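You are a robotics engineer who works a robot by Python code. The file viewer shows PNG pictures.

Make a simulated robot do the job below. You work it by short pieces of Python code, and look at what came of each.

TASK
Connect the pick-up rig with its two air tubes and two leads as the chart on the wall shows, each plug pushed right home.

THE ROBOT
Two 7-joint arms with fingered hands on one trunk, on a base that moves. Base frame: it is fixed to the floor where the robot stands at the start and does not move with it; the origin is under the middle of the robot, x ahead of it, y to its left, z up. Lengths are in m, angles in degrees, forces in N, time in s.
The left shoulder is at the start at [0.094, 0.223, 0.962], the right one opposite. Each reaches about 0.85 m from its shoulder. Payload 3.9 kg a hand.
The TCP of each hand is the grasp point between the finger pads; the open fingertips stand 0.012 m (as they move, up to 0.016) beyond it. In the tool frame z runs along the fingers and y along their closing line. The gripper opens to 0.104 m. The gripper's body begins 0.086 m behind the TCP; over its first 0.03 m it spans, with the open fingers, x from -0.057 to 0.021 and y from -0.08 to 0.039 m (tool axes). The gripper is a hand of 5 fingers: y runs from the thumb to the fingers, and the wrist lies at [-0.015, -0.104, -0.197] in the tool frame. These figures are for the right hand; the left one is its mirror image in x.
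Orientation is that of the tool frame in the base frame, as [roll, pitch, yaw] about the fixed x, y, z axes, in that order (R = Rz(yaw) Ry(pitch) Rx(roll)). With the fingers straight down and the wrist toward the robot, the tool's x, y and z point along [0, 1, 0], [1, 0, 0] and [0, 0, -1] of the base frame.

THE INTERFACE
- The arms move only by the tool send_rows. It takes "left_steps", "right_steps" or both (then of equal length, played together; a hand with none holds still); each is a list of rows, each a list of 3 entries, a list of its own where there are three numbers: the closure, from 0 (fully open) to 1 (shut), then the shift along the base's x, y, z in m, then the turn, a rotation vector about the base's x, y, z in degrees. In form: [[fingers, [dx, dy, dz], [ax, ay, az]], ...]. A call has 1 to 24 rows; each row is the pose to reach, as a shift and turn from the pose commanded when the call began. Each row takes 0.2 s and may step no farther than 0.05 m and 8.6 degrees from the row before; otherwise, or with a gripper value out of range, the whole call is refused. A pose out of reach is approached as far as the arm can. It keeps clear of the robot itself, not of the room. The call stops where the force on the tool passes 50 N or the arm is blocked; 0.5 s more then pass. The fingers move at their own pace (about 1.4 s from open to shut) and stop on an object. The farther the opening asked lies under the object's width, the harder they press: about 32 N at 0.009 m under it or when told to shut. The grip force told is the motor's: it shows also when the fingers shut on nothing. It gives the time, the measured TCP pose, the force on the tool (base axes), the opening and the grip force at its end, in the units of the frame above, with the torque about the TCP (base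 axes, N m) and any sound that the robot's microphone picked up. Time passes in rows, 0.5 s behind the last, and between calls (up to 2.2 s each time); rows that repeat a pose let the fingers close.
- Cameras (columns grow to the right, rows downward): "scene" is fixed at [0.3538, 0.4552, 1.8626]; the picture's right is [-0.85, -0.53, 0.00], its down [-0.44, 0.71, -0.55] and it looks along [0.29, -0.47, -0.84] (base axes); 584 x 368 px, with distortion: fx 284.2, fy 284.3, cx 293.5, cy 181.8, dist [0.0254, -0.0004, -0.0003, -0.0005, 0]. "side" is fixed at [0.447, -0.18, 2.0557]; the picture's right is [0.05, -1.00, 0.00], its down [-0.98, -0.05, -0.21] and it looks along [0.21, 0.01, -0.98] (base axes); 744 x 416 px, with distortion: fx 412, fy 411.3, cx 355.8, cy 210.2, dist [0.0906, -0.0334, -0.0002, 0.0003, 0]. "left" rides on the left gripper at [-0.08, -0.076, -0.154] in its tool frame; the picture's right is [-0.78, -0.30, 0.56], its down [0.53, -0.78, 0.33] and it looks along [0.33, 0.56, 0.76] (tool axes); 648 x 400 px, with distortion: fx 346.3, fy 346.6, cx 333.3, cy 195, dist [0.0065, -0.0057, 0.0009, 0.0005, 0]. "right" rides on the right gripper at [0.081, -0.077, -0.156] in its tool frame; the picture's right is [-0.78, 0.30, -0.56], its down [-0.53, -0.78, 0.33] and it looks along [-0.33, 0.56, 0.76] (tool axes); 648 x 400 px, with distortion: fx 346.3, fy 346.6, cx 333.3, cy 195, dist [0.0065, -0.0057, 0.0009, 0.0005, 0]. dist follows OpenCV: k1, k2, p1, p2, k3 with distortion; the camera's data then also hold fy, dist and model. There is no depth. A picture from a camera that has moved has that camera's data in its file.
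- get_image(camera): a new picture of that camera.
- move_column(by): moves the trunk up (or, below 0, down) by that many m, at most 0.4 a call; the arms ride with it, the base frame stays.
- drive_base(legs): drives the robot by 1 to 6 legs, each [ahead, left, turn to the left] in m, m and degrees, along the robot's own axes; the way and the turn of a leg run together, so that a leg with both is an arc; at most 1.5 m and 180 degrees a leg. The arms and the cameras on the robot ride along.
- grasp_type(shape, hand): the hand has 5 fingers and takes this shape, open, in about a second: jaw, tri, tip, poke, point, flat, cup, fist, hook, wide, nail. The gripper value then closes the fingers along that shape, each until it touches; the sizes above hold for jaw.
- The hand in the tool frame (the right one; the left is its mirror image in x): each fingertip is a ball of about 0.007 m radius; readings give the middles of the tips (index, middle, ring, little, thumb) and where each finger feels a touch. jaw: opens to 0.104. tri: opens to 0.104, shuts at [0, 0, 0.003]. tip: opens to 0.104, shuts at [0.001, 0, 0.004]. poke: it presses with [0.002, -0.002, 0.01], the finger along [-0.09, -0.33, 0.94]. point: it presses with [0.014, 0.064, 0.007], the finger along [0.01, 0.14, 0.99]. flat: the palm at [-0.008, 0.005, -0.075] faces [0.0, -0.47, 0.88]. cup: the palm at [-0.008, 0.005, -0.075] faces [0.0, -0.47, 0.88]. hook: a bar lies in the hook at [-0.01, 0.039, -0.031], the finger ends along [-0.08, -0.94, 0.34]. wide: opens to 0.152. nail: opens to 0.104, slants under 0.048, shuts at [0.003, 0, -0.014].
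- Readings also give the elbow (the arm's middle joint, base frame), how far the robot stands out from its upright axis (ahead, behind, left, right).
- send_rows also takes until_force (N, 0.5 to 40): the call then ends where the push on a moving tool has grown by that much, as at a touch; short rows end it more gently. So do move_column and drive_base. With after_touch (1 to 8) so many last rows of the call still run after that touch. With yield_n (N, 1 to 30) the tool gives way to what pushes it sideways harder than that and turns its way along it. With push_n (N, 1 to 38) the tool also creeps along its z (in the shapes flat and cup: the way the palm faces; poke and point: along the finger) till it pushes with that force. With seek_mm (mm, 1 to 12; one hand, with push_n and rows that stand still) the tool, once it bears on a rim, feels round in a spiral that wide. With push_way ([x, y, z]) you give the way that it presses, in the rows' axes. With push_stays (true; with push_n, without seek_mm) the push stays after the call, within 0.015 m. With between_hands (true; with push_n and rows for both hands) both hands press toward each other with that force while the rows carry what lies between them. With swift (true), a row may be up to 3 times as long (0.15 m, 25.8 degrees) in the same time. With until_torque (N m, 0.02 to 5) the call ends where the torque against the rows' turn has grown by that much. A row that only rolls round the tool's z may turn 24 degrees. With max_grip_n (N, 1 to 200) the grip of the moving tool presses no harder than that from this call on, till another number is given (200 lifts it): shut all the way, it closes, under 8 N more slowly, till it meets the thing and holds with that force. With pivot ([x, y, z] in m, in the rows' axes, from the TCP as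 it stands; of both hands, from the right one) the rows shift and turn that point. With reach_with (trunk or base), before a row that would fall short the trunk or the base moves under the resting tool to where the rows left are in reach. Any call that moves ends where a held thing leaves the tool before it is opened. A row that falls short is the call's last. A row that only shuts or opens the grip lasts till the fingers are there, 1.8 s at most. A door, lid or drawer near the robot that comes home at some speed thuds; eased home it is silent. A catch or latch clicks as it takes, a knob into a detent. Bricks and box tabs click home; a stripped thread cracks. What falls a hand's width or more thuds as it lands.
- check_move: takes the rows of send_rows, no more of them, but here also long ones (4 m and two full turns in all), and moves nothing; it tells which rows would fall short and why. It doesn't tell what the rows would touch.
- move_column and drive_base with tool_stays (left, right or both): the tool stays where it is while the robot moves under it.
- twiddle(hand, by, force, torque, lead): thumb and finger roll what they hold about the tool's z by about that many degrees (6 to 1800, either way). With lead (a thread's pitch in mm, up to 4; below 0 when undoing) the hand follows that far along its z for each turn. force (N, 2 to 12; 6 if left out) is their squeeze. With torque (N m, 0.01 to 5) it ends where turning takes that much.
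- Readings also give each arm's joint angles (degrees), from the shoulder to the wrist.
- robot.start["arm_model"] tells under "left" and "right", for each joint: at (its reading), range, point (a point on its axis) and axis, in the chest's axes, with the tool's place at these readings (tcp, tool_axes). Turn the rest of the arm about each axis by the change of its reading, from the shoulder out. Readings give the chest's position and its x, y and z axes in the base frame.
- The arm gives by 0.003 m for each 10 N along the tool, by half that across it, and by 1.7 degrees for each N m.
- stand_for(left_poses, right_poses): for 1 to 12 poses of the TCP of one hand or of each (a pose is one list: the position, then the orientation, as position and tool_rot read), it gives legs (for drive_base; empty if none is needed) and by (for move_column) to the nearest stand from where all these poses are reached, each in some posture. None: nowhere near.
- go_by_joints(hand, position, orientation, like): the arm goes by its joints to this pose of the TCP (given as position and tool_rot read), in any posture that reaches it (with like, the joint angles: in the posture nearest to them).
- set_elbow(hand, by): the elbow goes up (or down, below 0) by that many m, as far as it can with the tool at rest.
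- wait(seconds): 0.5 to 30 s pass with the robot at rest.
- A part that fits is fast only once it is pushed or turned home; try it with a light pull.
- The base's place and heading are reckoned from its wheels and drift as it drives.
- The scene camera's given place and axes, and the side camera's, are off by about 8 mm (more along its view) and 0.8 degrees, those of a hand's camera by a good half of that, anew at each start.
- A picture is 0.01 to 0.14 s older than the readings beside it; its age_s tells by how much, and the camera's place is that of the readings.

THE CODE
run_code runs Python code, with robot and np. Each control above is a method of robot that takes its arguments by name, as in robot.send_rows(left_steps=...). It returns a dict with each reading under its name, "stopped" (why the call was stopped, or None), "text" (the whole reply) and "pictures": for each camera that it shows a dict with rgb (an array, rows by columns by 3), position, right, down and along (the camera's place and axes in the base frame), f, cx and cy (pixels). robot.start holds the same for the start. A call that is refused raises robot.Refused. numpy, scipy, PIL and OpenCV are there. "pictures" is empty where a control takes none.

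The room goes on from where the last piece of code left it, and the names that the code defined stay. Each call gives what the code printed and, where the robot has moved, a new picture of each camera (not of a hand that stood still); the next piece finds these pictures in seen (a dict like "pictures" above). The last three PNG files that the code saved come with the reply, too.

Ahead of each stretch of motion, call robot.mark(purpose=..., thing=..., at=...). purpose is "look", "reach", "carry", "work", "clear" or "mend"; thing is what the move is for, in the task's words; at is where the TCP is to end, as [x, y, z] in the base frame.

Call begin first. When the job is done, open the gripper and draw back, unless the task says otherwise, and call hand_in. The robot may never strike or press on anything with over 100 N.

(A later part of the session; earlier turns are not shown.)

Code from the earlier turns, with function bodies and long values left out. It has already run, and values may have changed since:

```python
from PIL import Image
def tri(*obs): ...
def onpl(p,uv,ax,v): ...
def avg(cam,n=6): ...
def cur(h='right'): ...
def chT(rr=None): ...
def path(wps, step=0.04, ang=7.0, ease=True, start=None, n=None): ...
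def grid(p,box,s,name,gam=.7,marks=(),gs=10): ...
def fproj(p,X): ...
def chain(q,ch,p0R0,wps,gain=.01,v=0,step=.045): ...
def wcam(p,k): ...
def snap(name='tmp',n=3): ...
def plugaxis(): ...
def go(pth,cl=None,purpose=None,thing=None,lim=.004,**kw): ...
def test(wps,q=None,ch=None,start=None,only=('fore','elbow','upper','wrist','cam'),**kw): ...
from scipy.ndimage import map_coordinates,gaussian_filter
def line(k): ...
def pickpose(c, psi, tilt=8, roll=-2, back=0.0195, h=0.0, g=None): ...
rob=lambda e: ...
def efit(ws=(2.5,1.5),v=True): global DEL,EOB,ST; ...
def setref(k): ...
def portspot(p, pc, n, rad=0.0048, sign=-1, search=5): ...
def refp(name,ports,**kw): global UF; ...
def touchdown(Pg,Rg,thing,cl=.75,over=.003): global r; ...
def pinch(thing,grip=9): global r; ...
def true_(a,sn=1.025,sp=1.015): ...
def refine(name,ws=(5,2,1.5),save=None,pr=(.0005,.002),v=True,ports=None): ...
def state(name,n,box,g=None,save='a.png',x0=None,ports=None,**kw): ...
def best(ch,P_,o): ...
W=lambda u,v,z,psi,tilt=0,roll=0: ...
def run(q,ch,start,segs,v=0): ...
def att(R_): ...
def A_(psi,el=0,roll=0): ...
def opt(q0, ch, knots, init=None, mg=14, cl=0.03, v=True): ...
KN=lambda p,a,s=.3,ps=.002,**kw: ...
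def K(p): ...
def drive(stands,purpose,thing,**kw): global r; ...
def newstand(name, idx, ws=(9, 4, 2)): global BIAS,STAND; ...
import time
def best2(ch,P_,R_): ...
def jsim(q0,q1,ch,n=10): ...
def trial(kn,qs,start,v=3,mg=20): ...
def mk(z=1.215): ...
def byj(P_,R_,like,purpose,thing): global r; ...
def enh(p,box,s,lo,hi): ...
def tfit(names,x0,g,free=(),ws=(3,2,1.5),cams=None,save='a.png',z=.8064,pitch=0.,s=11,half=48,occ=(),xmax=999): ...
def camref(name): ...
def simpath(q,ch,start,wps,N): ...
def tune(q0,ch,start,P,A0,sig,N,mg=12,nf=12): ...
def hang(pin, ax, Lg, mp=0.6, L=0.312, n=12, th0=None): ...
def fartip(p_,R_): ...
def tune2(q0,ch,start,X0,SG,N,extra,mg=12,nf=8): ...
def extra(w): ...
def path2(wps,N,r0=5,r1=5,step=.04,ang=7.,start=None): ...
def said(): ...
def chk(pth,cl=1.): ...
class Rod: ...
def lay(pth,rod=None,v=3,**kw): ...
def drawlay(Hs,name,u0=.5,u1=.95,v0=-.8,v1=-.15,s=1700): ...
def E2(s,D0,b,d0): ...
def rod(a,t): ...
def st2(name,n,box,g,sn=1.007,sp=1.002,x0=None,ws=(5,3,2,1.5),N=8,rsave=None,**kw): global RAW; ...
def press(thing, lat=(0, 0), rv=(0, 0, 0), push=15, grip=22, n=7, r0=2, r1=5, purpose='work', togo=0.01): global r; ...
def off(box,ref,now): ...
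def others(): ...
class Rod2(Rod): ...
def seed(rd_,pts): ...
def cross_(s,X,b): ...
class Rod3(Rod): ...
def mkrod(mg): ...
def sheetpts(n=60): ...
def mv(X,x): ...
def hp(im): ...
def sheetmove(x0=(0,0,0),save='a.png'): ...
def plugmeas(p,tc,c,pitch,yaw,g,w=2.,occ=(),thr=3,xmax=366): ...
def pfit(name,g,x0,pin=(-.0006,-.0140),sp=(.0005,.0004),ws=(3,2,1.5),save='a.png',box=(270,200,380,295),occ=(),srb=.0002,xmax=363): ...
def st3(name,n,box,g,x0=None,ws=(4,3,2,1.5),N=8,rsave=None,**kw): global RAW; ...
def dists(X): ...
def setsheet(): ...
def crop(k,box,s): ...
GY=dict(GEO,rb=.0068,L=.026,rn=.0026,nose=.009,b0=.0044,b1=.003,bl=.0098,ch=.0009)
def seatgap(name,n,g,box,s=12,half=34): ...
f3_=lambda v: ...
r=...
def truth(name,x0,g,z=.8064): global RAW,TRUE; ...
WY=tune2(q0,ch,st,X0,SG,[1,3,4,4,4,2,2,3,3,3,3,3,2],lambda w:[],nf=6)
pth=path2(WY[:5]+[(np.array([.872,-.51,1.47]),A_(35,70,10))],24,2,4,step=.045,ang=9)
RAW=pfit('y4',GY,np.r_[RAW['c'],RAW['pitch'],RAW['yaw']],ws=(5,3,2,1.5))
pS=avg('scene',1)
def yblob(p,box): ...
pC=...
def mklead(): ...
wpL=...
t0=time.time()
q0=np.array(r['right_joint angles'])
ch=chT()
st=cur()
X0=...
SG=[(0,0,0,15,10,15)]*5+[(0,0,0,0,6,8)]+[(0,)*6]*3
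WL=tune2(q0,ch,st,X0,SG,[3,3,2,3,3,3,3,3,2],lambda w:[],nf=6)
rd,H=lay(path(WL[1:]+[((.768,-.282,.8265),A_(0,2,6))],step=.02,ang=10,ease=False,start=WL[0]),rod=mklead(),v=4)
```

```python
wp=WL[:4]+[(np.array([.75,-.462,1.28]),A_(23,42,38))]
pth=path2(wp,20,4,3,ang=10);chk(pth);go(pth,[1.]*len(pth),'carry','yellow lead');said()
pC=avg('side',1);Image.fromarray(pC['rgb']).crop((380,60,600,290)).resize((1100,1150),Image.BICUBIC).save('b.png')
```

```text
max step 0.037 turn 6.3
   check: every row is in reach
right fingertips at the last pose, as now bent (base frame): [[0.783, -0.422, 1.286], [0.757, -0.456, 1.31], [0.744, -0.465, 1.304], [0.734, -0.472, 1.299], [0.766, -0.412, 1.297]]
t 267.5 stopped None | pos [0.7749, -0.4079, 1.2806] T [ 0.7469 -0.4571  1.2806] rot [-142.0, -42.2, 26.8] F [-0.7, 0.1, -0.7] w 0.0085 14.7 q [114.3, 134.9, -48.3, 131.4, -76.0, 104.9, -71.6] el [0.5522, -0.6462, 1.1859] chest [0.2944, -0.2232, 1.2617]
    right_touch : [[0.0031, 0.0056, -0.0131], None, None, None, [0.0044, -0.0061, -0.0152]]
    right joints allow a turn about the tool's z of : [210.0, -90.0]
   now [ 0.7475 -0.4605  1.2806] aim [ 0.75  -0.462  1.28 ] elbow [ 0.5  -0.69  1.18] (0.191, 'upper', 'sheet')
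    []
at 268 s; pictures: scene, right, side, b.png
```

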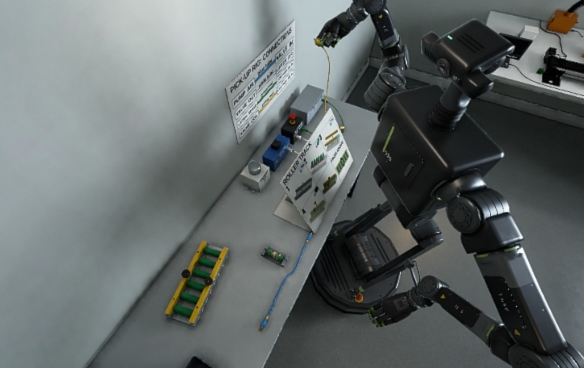

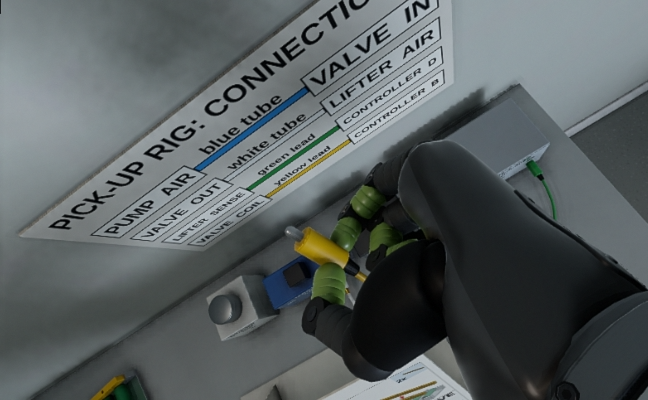

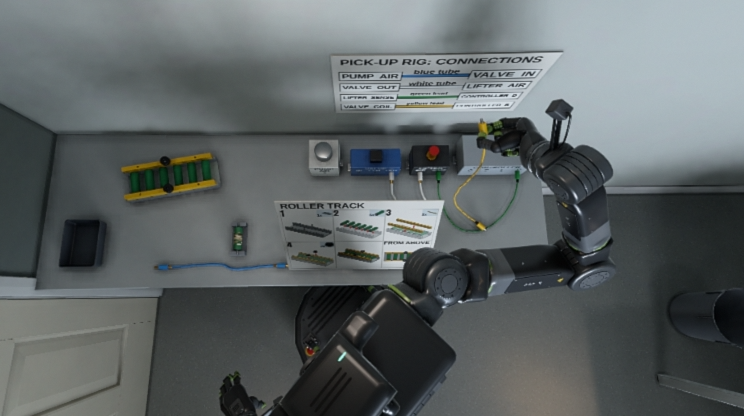

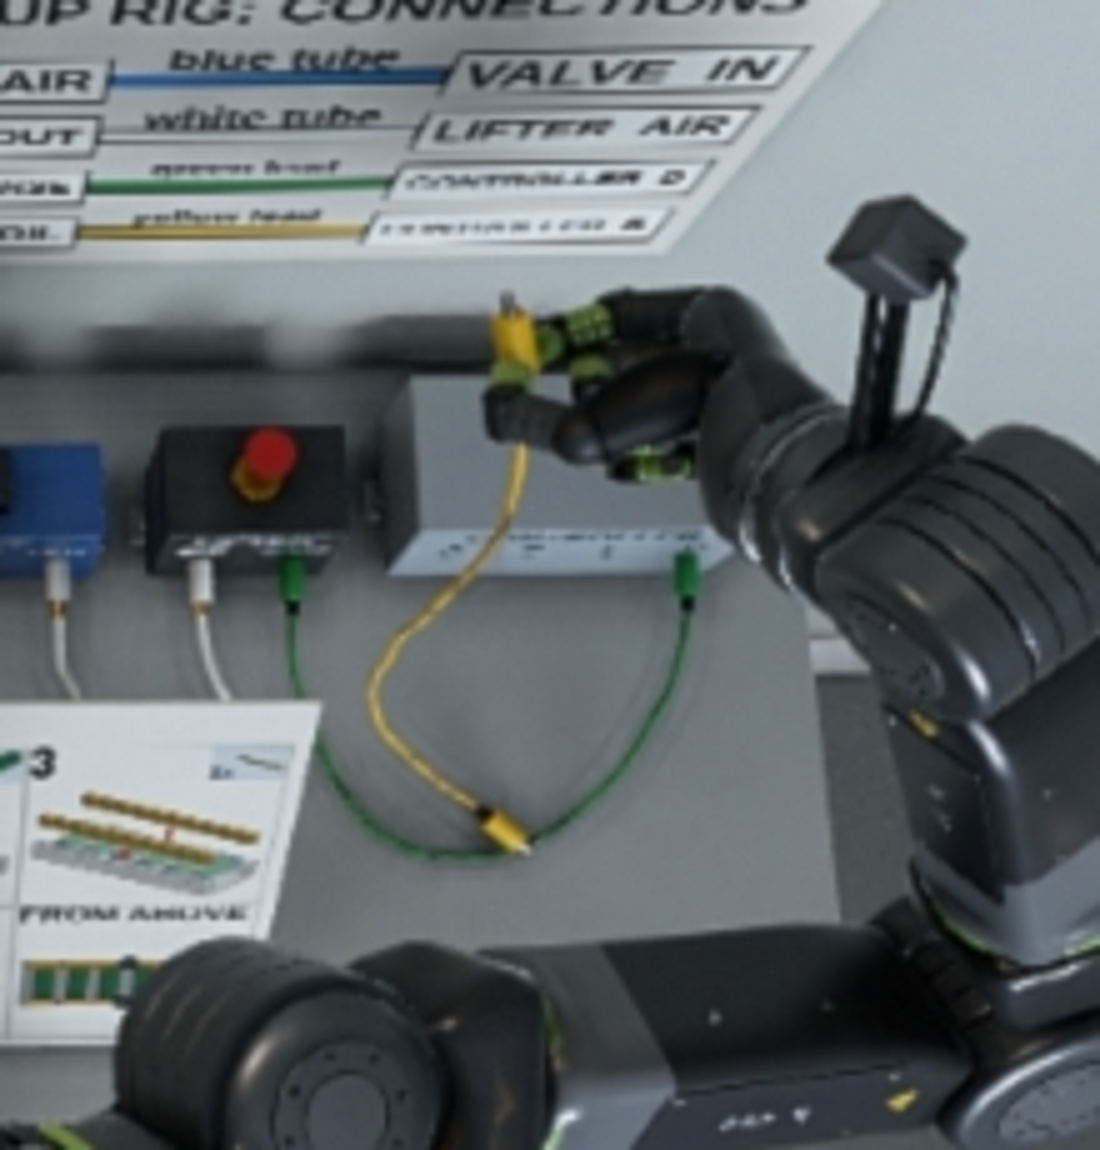

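```python
pC=avg('side',4);cS=wcam(pC,'S');zz=lambda x,y:(380+(x+.5)/5-.5,60+(y+.5)/5-.5)
print([onpl(cS,zz(*k),2,.807).round(3).tolist() for k in ((530,853),(520,845),(490,818),(420,768))],[onpl(cS,zz(*k),2,.802).round(3).tolist() for k in ((340,780),(400,845),(470,857),(560,825),(620,770))])
nose=onpl(cS,zz(520,845),2,.807);st=cur();pin=st[0]+st[1]@[.0036,-.0007,-.0135]
def leadnow(Lg,mu):
    rd_=Rod3(Lg=Lg,L=.53,n=20,mp=.5,nose=.009,rt=.002,mu=mu);d=np.array([np.cos(np.radians(-132)),np.sin(np.radians(-132)),0])
    seed(rd_,[pin-st[1]@plugaxis()*.016,pin+[-.035,-.005,-.08],pin+[-.045,-.02,-.25],nose-d*.13+[0,0,.07],nose-d*.08+[0,0,.015],nose-d*.026])
    rd_.port=None;rd_.X=None;D,X=rd_.nodes(rd_.D,pin-st[1]@plugaxis()*.016);rd_.X=X;rd_.N=np.r_[np.zeros(19),[.2]*3];return rd_
import pickle
for mu in (.5,1.):
  for v_ in (-.34,-.29):
    wp=[((.785,-.40,1.275),A_(18,42,50)),((.80,v_,1.25),A_(12,38,60)),((.795,v_+.01,1.13),A_(6,15,40))]
    rd,H=lay([st]*2+path(wp,step=.02,ang=10,ease=False),rod=leadnow(.07,mu),v=0);print(mu,v_,H[1][-2].round(3),rd.far())
```

```text
[[0.626, -0.617, 0.807], [0.631, -0.611, 0.807], [0.648, -0.594, 0.807], [0.679, -0.554, 0.807]] [[0.673, -0.506, 0.802], [0.632, -0.54, 0.802], [0.624, -0.582, 0.802], [0.644, -0.638, 0.802], [0.678, -0.677, 0.802]]
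len 0.542
0.5 -0.34 [ 0.633 -0.608  0.805] (array([ 0.644, -0.59 ,  0.806]), -117, 2)
len 0.542
0.5 -0.29 [ 0.633 -0.608  0.805] (array([ 0.663, -0.55 ,  0.806]), -112, 1)
len 0.542
1.0 -0.34 [ 0.633 -0.608  0.805] (array([ 0.634, -0.606,  0.806]), -117, 2)
len 0.542
1.0 -0.29 [ 0.633 -0.608  0.805] (array([ 0.653, -0.568,  0.806]), -113, 2)
at 268 s; pictures: none, as the robot has not moved
```

```python
for mu in (.5,1.):
  for tg in ((.865,-.465,1.32),(.885,-.47,1.33)):
    wp=[((.82,-.465,1.305),A_(20,46,32)),(tg,A_(16,48,30)),((.83,-.42,1.19),A_(10,25,32)),((.795,-.37,1.06),A_(3,5,22))]
    rd,H=lay([st]*2+path(wp,step=.02,ang=10,ease=False),rod=leadnow(.07,mu),v=0);print(mu,tg,rd.far())
print(chain(np.array(r['right_joint angles']),chT(),st,wp,v=2));test(wp)
for ps in (-130,-150):
    Pq,Rq=pickpose((.68,-.58),ps,2,-2);print(best2(chT(),Pq,Rq))
```

```text
len 0.542
0.5 (0.865, -0.465, 1.32) (array([ 0.691, -0.571,  0.806]), -139, 2)
len 0.542
0.5 (0.885, -0.47, 1.33) (array([ 0.723, -0.557,  0.806]), -127, 2)
len 0.542
1.0 (0.865, -0.465, 1.32) (array([ 0.681, -0.577,  0.806]), -141, 2)
len 0.542
1.0 (0.885, -0.47, 1.33) (array([ 0.715, -0.562,  0.806]), -135, 2)
   0 [ 0.77 -0.46  1.29] [112. 133. -49. 131. -80. 103. -70.] [ 0.51 -0.69  1.19] (0.192, 'upper', 'sheet')
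   2 [ 0.84 -0.47  1.31] [105. 125. -50. 124. -93.  97. -67.] [ 0.55 -0.69  1.23] (0.143, 'cam', 'wall')
   4 [ 0.88 -0.47  1.32] [ 97. 119. -48. 117. -98.  99. -64.] [ 0.58 -0.68  1.26] (0.099, 'cam', 'wall')
   6 [ 0.85 -0.44  1.26] [ 94. 122. -54. 125. -94. 100. -55.] [ 0.57 -0.68  1.26] (0.092, 'cam', 'wall')
   8 [ 0.83 -0.42  1.18] [ 89. 121. -63. 132. -93.  98. -43.] [ 0.57 -0.68  1.27] (0.086, 'cam', 'wall')
   10 [ 0.81 -0.39  1.11] [ 80. 113. -69. 134. -95. 100. -28.] [ 0.62 -0.66  1.29] (0.072, 'cam', 'wall')
   12 [ 0.8  -0.37  1.06] [ 74. 105. -73. 132. -95. 101. -18.] [ 0.66 -0.64  1.29] (0.06, 'cam', 'wall')
(array([ 73.7553, 104.789 , -72.6417, 132.2664, -95.2468, 101.3449, -18.4476]), (0.06, 'cam', 'wall'), 10, np.float64(0.0))
   rows 13 q [ 74. 105. -73. 132. -95. 101. -18.] el [ 0.66 -0.64  1.29] (0.06, 'cam', 'wall') (0.044, 'hand', 'wall') miss 0.000
[([47, 97, -123, 85, -22, 53, 19], (0.056, 'wrist', 'ctl'), 24, [0.69, -0.61, 1.27])]
[([41, 98, -125, 83, 1, 51, 15], (0.061, 'wrist', 'ctl'), 22, [0.69, -0.61, 1.27]), ([123, 139, -137, 83, -80, 86, 58], (0.061, 'wrist', 'ctl'), 8, [0.5, -0.66, 1.12])]
at 268 s; pictures: none, as the robot has not moved
```

```python
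pth=path2([((.82,-.467,1.305),A_(20,46,32)),((.866,-.47,1.318),A_(16,48,30))],7,2,2)
go(pth,[1.]*len(pth),'mend','yellow lead: far plug off the green lead');said()
pC=avg('side',1);Image.fromarray(pC['rgb']).crop((380,60,600,290)).resize((1100,1150),Image.BICUBIC).save('b.png')
```

```text
max step 0.025 turn 3.1
t 269.4 stopped None | pos [0.8948, -0.4084, 1.3187] T [ 0.8665 -0.4654  1.3187] rot [-150.2, -47.9, 20.1] F [0.4, 0.8, -0.5] w 0.0086 14.4 q [101.1, 124.4, -50.7, 122.4, -97.5, 94.6, -64.9] el [0.5971, -0.6395, 1.2467] chest [0.2948, -0.2225, 1.2631]
    right_touch : [[0.003, 0.0052, -0.0128], None, None, None, [0.0035, -0.0075, -0.0151]]
    right joints allow a turn about the tool's z of : [250.0, -80.0]
   now [ 0.8671 -0.4689  1.3187] aim [ 0.866 -0.47   1.318] elbow [ 0.55 -0.69  1.24] (0.195, 'upper', 'sheet')
    []
at 269 s; pictures: scene, right, side, b.png
```

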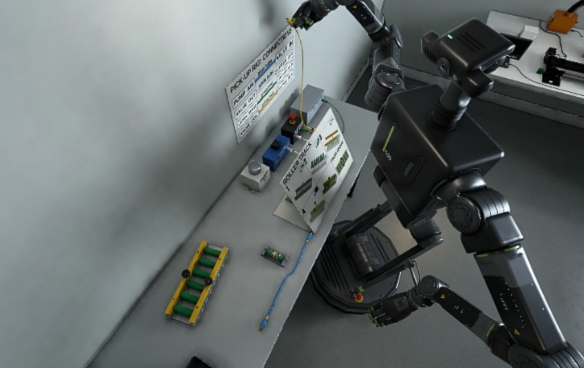

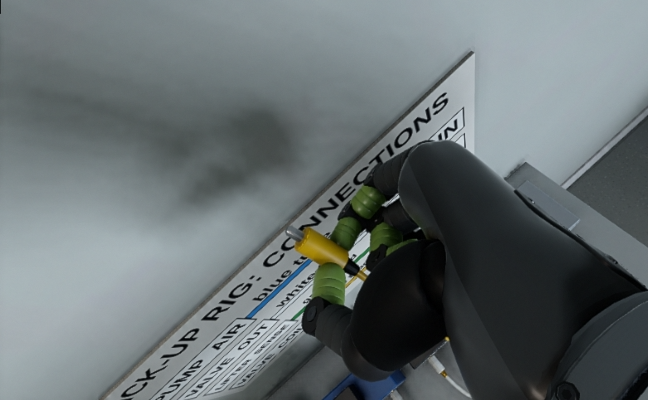

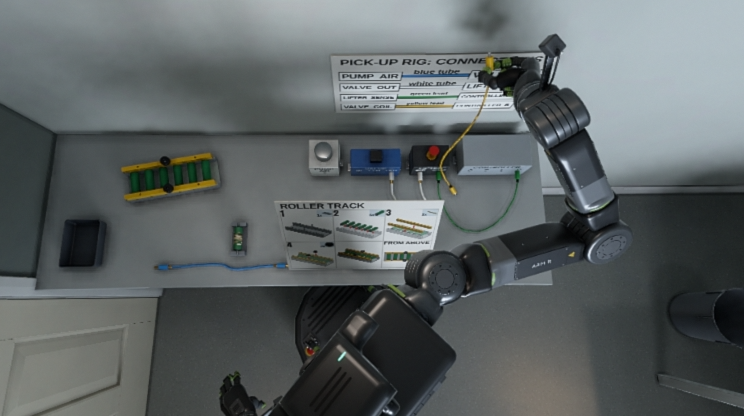

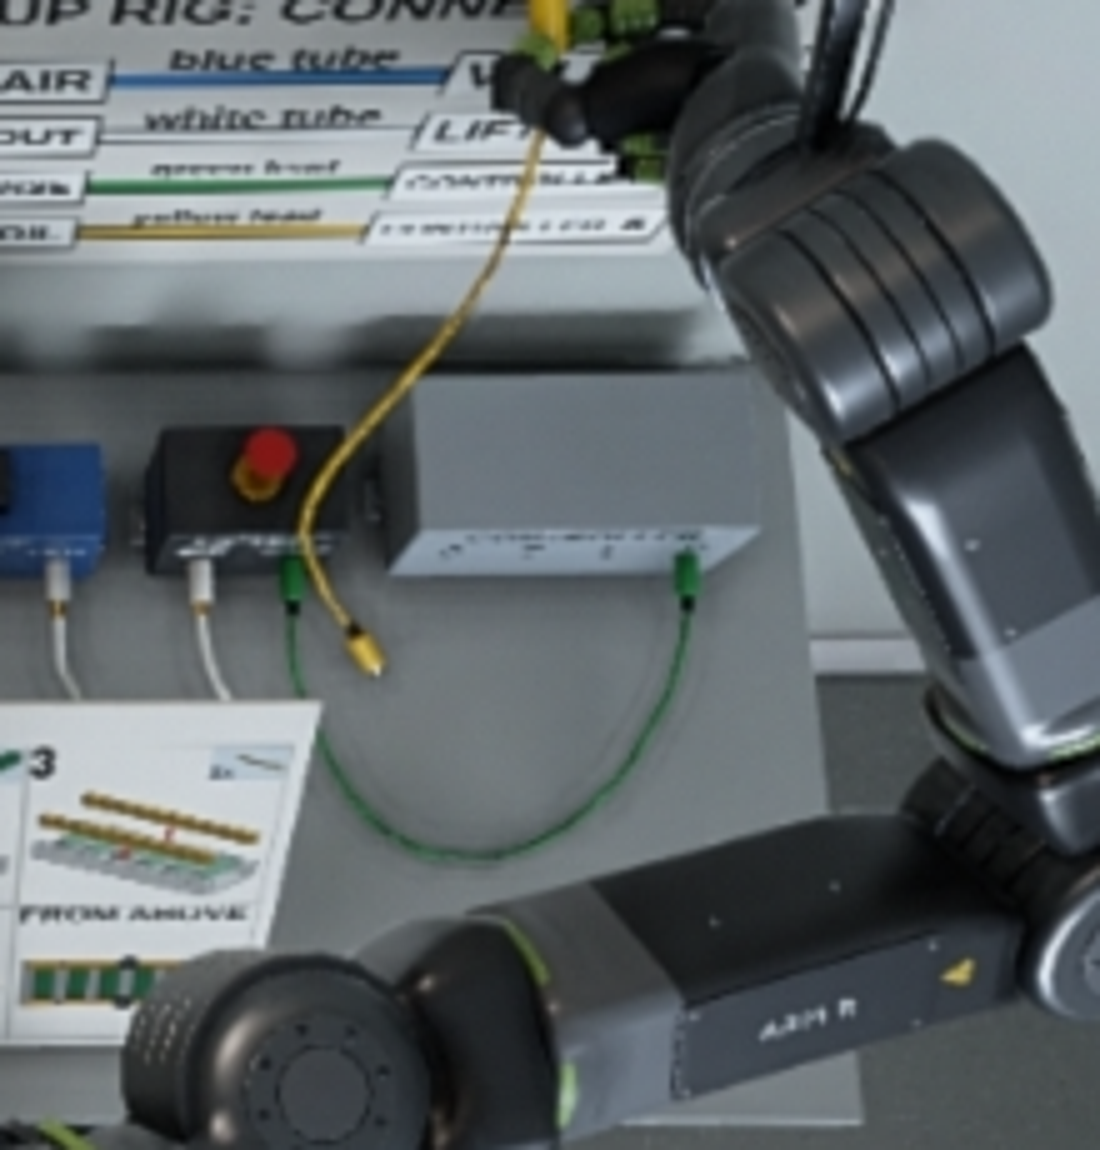

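```python
pC2=avg('side',4);pS2=avg('scene',4);cS=wcam(pC2,'S');cC=wcam(pS2,'C');st2_=cur()
print([onpl(cS,zz(*k),2,.807).round(3).tolist() for k in ((378,674),(373,665),(358,637))])
obsS=np.array([zz(*k) for k in ((530,175),(495,265),(440,345),(380,410),(325,485),(305,530),(318,580),(345,620),(373,665))])
obs0=np.array([zz(*k) for k in ((515,490),(480,560),(420,625),(378,675),(372,705),(390,742),(440,783),(490,818),(520,845))])
def mism(X,ob):
    uv=fproj(cS,X[:-1]);t=np.linspace(0,1,8)[:,None,None];U=(uv[:-1]*(1-t)+uv[1:]*t).reshape(-1,2);return np.sqrt(np.mean(np.min(((ob[:,None]-U)**2).sum(-1),1))).round(1),(uv[-1]-ob[-1]).round(1).tolist()
for Lg in (.07,.10):
  for mu in (.2,.35):
    rd,H=lay([st]*2+path([((.82,-.467,1.305),A_(20,46,32)),st2_],step=.02,ang=10,ease=False,start=st)+[st2_],rod=leadnow(Lg,mu),v=0);print(Lg,mu,H[1][-2].round(3),mism(H[1],obs0),rd.far(),mism(H[-1],obsS))
grid(pS2,(270,15,350,150),8,'a.png',marks=fproj(cC,H[-1]))
```

```text
[[0.739, -0.532, 0.807], [0.745, -0.529, 0.807], [0.763, -0.521, 0.807]]
len 0.542
0.07 0.2 [ 0.633 -0.608  0.805] (np.float64(2.1), [-1.2, -0.6]) (array([ 0.709, -0.556,  0.807]), -151, -34) (np.float64(9.4), [9.5, 11.1])
len 0.542
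0.07 0.35 [ 0.633 -0.608  0.805] (np.float64(2.1), [-1.2, -0.6]) (array([ 0.697, -0.566,  0.807]), -150, -37) (np.float64(12.3), [13.1, 14.8])
len 0.542
0.1 0.2 [ 0.633 -0.609  0.805] (np.float64(1.4), [-1.1, -0.5]) (array([ 0.69 , -0.571,  0.808]), -148, -44) (np.float64(14.0), [14.8, 17.2])
len 0.542
0.1 0.35 [ 0.633 -0.608  0.805] (np.float64(1.3), [-1.1, -0.5]) (array([ 0.683, -0.577,  0.808]), -148, -46) (np.float64(16.2), [17.0, 19.4])
at 270 s; pictures: a.png
```

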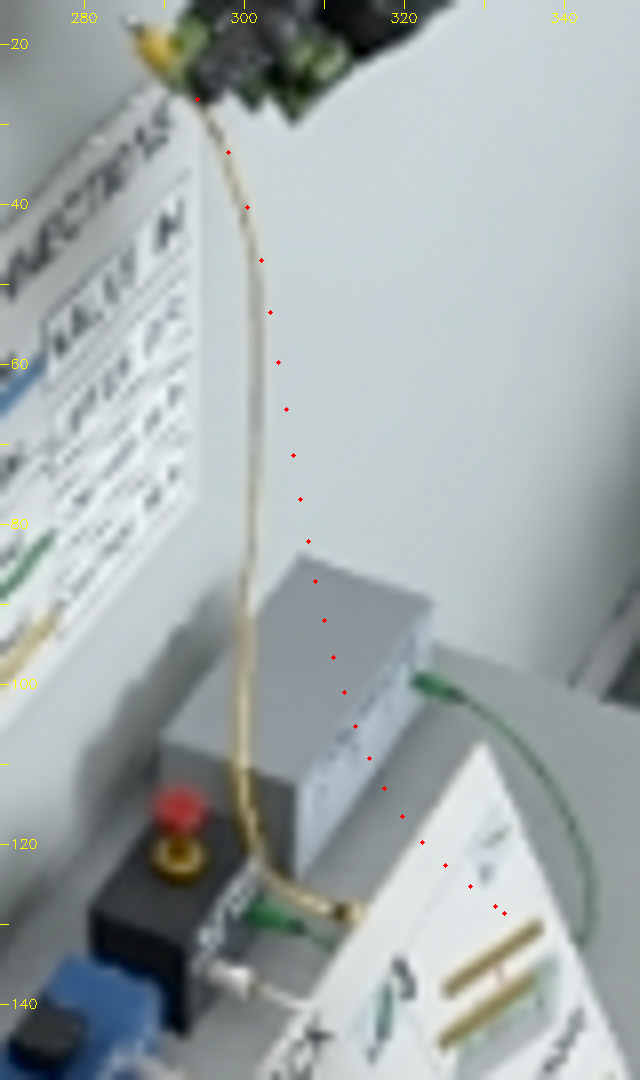

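```python
st=cur();pin=st[0]+st[1]@[.0036,-.0007,-.0135]
print(tri((cS,zz(355,632)),(cC,(312,128.3))),tri((cS,zz(305,530)),(cC,(300,116))))
def leadnow(Lg,mu):
    rd_=Rod3(Lg=Lg,L=.53,n=20,mp=.5,nose=.009,rt=.002,mu=mu);b=pin-st[1]@plugaxis()*.016
    seed(rd_,[b,(.835,-.478,1.26),(.822,-.485,1.12),(.812,-.49,.96),(.802,-.497,.875),(.785,-.507,.83),(.763,-.519,.812)])
    D,X=rd_.nodes(rd_.D,b);rd_.X=X+(np.array([.745,-.529,.807])-X[-2])*np.linspace(0,1,22)[:,None];rd_.N=np.r_[np.zeros(19),[.3]*3];return rd_
tail=[((.787,-.33,.98),A_(2,2,15)),((.778,-.29,.90),A_(0,2,10)),((.768,-.282,.8265),A_(0,2,6))]
CA={'A':[((.81,-.44,1.21),A_(12,27,34)),((.79,-.39,1.08),A_(4,5,24))]+tail,
    'B':[((.79,-.52,1.29),A_(20,42,28)),((.765,-.53,1.20),A_(12,22,24)),((.78,-.44,1.08),A_(4,5,22))]+tail}
Hs=[]
for k,wp in CA.items():
  for Lg,mu in ((.09,.3),(.09,.7)):
    rd,H=lay([st]*2+path(wp,step=.025,ang=10,ease=False),rod=leadnow(Lg,mu),v=0);print(k,Lg,mu,H[1][-2].round(3),mism(H[1],obsS),rd.far());Hs.append(H[-1:])
drawlay(Hs,'a.png')
```

```text
(array([ 0.7634, -0.5159,  0.8204]), [0.0003, 0.0003]) (array([ 0.8018, -0.4642,  0.926 ]), [0.0064, 0.0064])
len 0.527
A 0.09 0.3 [ 0.744 -0.529  0.806] (np.float64(2.1), [-0.1, 0.4]) (array([ 0.761, -0.539,  0.806]), -89, 2)
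len 0.527
A 0.09 0.7 [ 0.744 -0.528  0.806] (np.float64(2.2), [-0.2, 0.3]) (array([ 0.751, -0.534,  0.806]), -111, 2)
len 0.527
B 0.09 0.3 [ 0.744 -0.529  0.806] (np.float64(2.1), [-0.1, 0.4]) (array([ 0.795, -0.58 ,  0.806]), 5, 2)
len 0.527
B 0.09 0.7 [ 0.744 -0.528  0.806] (np.float64(2.2), [-0.2, 0.3]) (array([ 0.865, -0.381,  0.806]), -24, 2)
at 270 s; pictures: a.png
```

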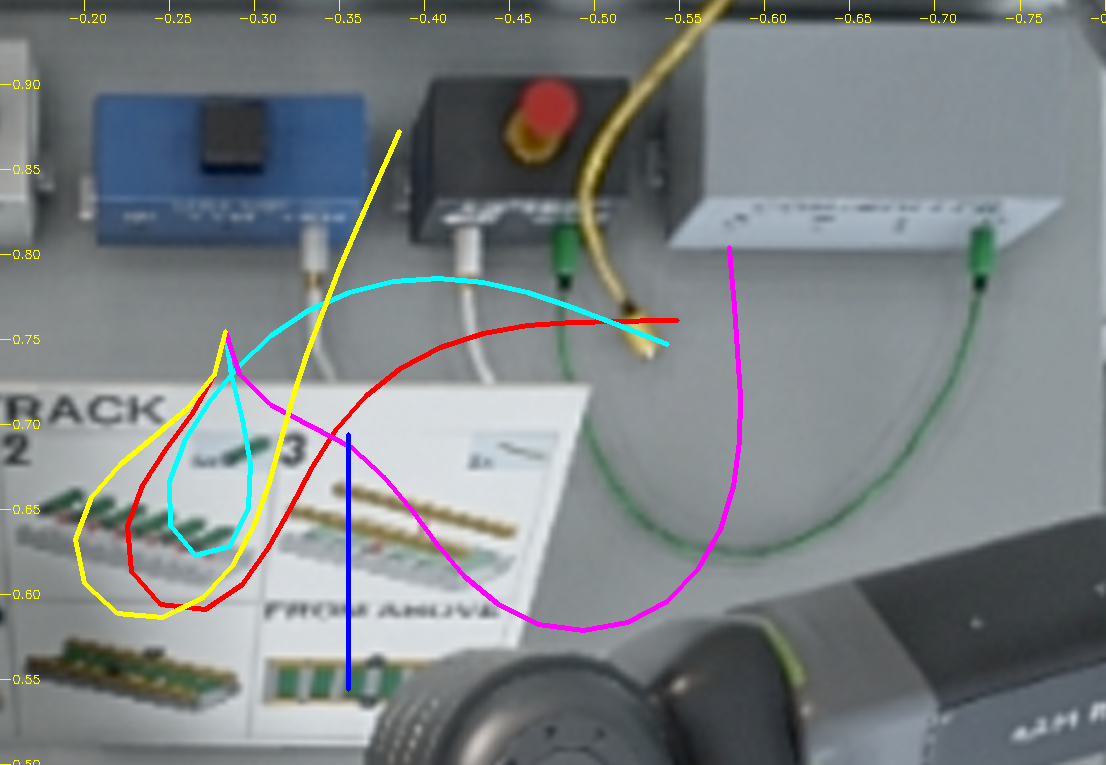

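```python
import inspect
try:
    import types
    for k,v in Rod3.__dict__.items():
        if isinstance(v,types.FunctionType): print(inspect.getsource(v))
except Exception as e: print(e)
```

```text
at 270 s; pictures: none, as the robot has not moved
```

```python
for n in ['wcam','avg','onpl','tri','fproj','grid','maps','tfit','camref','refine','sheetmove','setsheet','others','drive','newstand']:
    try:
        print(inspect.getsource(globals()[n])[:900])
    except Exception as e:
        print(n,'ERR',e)
from PIL import Image
for cam in ['side','scene','right']:
    im=robot.get_image(camera=cam)['pictures'][cam]['rgb']
    Image.fromarray(np.array(im,dtype=np.uint8)).resize((im.shape[1]*2,im.shape[0]*2),Image.LANCZOS).save(f'/tmp/v_{cam}.png')
```

```text
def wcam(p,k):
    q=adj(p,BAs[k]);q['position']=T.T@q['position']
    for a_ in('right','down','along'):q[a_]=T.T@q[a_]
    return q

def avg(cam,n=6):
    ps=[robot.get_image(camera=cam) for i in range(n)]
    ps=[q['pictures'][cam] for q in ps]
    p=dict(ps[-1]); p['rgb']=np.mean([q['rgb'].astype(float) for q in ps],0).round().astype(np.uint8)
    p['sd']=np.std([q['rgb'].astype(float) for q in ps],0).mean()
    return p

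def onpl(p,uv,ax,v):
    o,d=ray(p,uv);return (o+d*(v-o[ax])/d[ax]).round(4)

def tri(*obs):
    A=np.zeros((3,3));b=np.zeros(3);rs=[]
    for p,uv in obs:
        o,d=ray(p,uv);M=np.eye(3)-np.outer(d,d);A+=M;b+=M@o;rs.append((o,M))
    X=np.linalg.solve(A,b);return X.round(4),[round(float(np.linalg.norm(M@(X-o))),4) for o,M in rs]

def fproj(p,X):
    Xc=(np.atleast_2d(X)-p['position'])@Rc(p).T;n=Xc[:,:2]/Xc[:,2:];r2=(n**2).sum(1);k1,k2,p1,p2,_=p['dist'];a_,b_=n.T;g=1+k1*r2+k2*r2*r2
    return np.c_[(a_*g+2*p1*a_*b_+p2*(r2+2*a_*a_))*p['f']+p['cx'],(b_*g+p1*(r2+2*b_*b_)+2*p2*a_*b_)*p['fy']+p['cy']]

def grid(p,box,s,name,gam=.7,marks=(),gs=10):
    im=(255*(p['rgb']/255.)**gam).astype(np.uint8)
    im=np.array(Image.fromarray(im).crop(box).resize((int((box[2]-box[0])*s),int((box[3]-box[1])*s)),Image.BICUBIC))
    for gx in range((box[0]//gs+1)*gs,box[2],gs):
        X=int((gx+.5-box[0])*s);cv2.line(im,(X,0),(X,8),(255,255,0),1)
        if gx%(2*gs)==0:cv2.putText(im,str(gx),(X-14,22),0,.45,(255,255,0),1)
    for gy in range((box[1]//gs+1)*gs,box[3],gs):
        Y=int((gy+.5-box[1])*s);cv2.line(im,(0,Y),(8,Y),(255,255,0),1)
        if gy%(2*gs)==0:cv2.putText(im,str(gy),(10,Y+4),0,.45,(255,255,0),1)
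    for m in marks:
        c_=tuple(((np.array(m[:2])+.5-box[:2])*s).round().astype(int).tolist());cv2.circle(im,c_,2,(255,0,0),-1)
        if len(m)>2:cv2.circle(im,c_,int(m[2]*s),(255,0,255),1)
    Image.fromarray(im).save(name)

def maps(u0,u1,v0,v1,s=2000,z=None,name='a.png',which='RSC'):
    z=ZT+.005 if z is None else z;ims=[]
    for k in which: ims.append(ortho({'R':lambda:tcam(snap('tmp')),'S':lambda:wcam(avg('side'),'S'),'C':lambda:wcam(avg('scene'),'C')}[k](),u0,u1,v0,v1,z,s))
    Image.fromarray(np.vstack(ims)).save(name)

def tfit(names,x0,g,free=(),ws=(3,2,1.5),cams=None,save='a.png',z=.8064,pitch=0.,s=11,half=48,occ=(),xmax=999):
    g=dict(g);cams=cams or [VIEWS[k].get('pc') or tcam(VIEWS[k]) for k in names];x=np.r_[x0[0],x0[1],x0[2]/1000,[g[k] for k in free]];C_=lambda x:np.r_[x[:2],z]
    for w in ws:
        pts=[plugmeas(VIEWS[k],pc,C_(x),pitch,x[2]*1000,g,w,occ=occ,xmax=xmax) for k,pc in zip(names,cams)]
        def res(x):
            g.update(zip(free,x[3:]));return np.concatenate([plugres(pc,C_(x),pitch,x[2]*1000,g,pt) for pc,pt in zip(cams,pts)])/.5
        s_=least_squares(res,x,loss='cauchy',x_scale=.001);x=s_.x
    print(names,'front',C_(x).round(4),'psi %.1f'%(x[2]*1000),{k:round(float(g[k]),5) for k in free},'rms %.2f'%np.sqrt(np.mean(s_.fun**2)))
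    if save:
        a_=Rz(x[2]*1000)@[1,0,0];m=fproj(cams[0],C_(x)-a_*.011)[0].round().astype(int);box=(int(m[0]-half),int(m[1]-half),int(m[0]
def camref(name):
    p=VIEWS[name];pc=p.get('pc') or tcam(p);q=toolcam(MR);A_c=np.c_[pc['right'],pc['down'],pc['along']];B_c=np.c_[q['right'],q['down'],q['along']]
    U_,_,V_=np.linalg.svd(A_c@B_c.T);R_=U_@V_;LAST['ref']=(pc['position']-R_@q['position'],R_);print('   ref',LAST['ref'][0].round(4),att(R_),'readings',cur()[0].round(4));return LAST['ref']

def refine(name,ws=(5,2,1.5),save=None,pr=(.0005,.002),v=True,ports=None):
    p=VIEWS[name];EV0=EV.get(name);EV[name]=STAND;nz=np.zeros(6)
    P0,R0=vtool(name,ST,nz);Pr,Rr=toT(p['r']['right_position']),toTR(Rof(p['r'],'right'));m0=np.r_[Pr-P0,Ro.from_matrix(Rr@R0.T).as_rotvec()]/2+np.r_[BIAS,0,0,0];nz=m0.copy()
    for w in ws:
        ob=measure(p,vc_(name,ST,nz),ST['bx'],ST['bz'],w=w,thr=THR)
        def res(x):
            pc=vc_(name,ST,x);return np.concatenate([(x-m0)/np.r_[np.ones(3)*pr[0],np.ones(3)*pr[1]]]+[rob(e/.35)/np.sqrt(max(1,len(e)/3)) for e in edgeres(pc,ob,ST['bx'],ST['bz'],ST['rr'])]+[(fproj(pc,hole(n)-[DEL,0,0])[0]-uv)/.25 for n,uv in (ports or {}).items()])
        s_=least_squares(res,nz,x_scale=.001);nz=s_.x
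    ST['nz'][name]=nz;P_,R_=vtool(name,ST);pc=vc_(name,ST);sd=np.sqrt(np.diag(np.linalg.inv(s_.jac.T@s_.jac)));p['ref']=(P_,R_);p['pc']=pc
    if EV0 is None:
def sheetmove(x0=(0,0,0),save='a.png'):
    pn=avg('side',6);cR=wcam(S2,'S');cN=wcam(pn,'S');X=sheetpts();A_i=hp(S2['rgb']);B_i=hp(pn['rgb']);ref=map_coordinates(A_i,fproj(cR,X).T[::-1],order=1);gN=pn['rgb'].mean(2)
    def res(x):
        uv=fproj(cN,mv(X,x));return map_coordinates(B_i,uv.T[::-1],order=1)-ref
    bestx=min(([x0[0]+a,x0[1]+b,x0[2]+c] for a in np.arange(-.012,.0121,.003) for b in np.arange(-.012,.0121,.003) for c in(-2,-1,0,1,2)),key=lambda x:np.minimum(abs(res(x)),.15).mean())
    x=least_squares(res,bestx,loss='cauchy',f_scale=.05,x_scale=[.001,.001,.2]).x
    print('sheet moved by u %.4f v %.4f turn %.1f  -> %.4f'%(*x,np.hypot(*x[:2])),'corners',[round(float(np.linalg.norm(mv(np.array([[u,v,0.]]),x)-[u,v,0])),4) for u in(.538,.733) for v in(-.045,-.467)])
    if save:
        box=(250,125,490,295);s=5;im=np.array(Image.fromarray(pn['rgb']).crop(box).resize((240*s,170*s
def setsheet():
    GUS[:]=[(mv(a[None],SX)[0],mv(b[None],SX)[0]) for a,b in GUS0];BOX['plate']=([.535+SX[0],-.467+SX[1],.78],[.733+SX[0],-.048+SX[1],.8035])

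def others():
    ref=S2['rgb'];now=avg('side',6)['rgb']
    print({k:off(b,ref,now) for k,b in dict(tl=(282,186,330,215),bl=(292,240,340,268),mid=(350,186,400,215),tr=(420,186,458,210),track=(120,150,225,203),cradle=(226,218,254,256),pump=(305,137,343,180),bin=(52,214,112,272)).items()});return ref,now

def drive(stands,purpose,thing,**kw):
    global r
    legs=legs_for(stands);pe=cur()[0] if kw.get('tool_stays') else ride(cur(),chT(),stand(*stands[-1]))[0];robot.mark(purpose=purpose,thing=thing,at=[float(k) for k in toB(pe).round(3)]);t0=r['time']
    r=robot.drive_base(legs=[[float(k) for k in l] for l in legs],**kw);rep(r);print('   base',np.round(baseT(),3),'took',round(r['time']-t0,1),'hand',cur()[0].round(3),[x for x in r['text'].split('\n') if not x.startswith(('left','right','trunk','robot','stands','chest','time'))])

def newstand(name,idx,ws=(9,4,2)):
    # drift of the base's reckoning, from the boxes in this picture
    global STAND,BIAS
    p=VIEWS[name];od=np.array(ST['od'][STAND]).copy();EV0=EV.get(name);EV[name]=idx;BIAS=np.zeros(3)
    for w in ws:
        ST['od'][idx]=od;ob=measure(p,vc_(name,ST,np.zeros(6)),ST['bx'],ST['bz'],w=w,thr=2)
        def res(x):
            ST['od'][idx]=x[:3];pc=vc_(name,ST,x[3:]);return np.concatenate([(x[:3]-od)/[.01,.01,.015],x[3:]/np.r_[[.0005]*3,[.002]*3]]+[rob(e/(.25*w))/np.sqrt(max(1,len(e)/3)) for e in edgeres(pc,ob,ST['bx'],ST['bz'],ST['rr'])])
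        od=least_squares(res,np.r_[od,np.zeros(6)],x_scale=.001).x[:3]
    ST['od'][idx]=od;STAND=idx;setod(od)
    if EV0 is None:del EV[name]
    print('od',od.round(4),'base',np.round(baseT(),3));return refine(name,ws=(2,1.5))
at 270 s; pictures: v_side.png, v_scene.png, v_right.png
```

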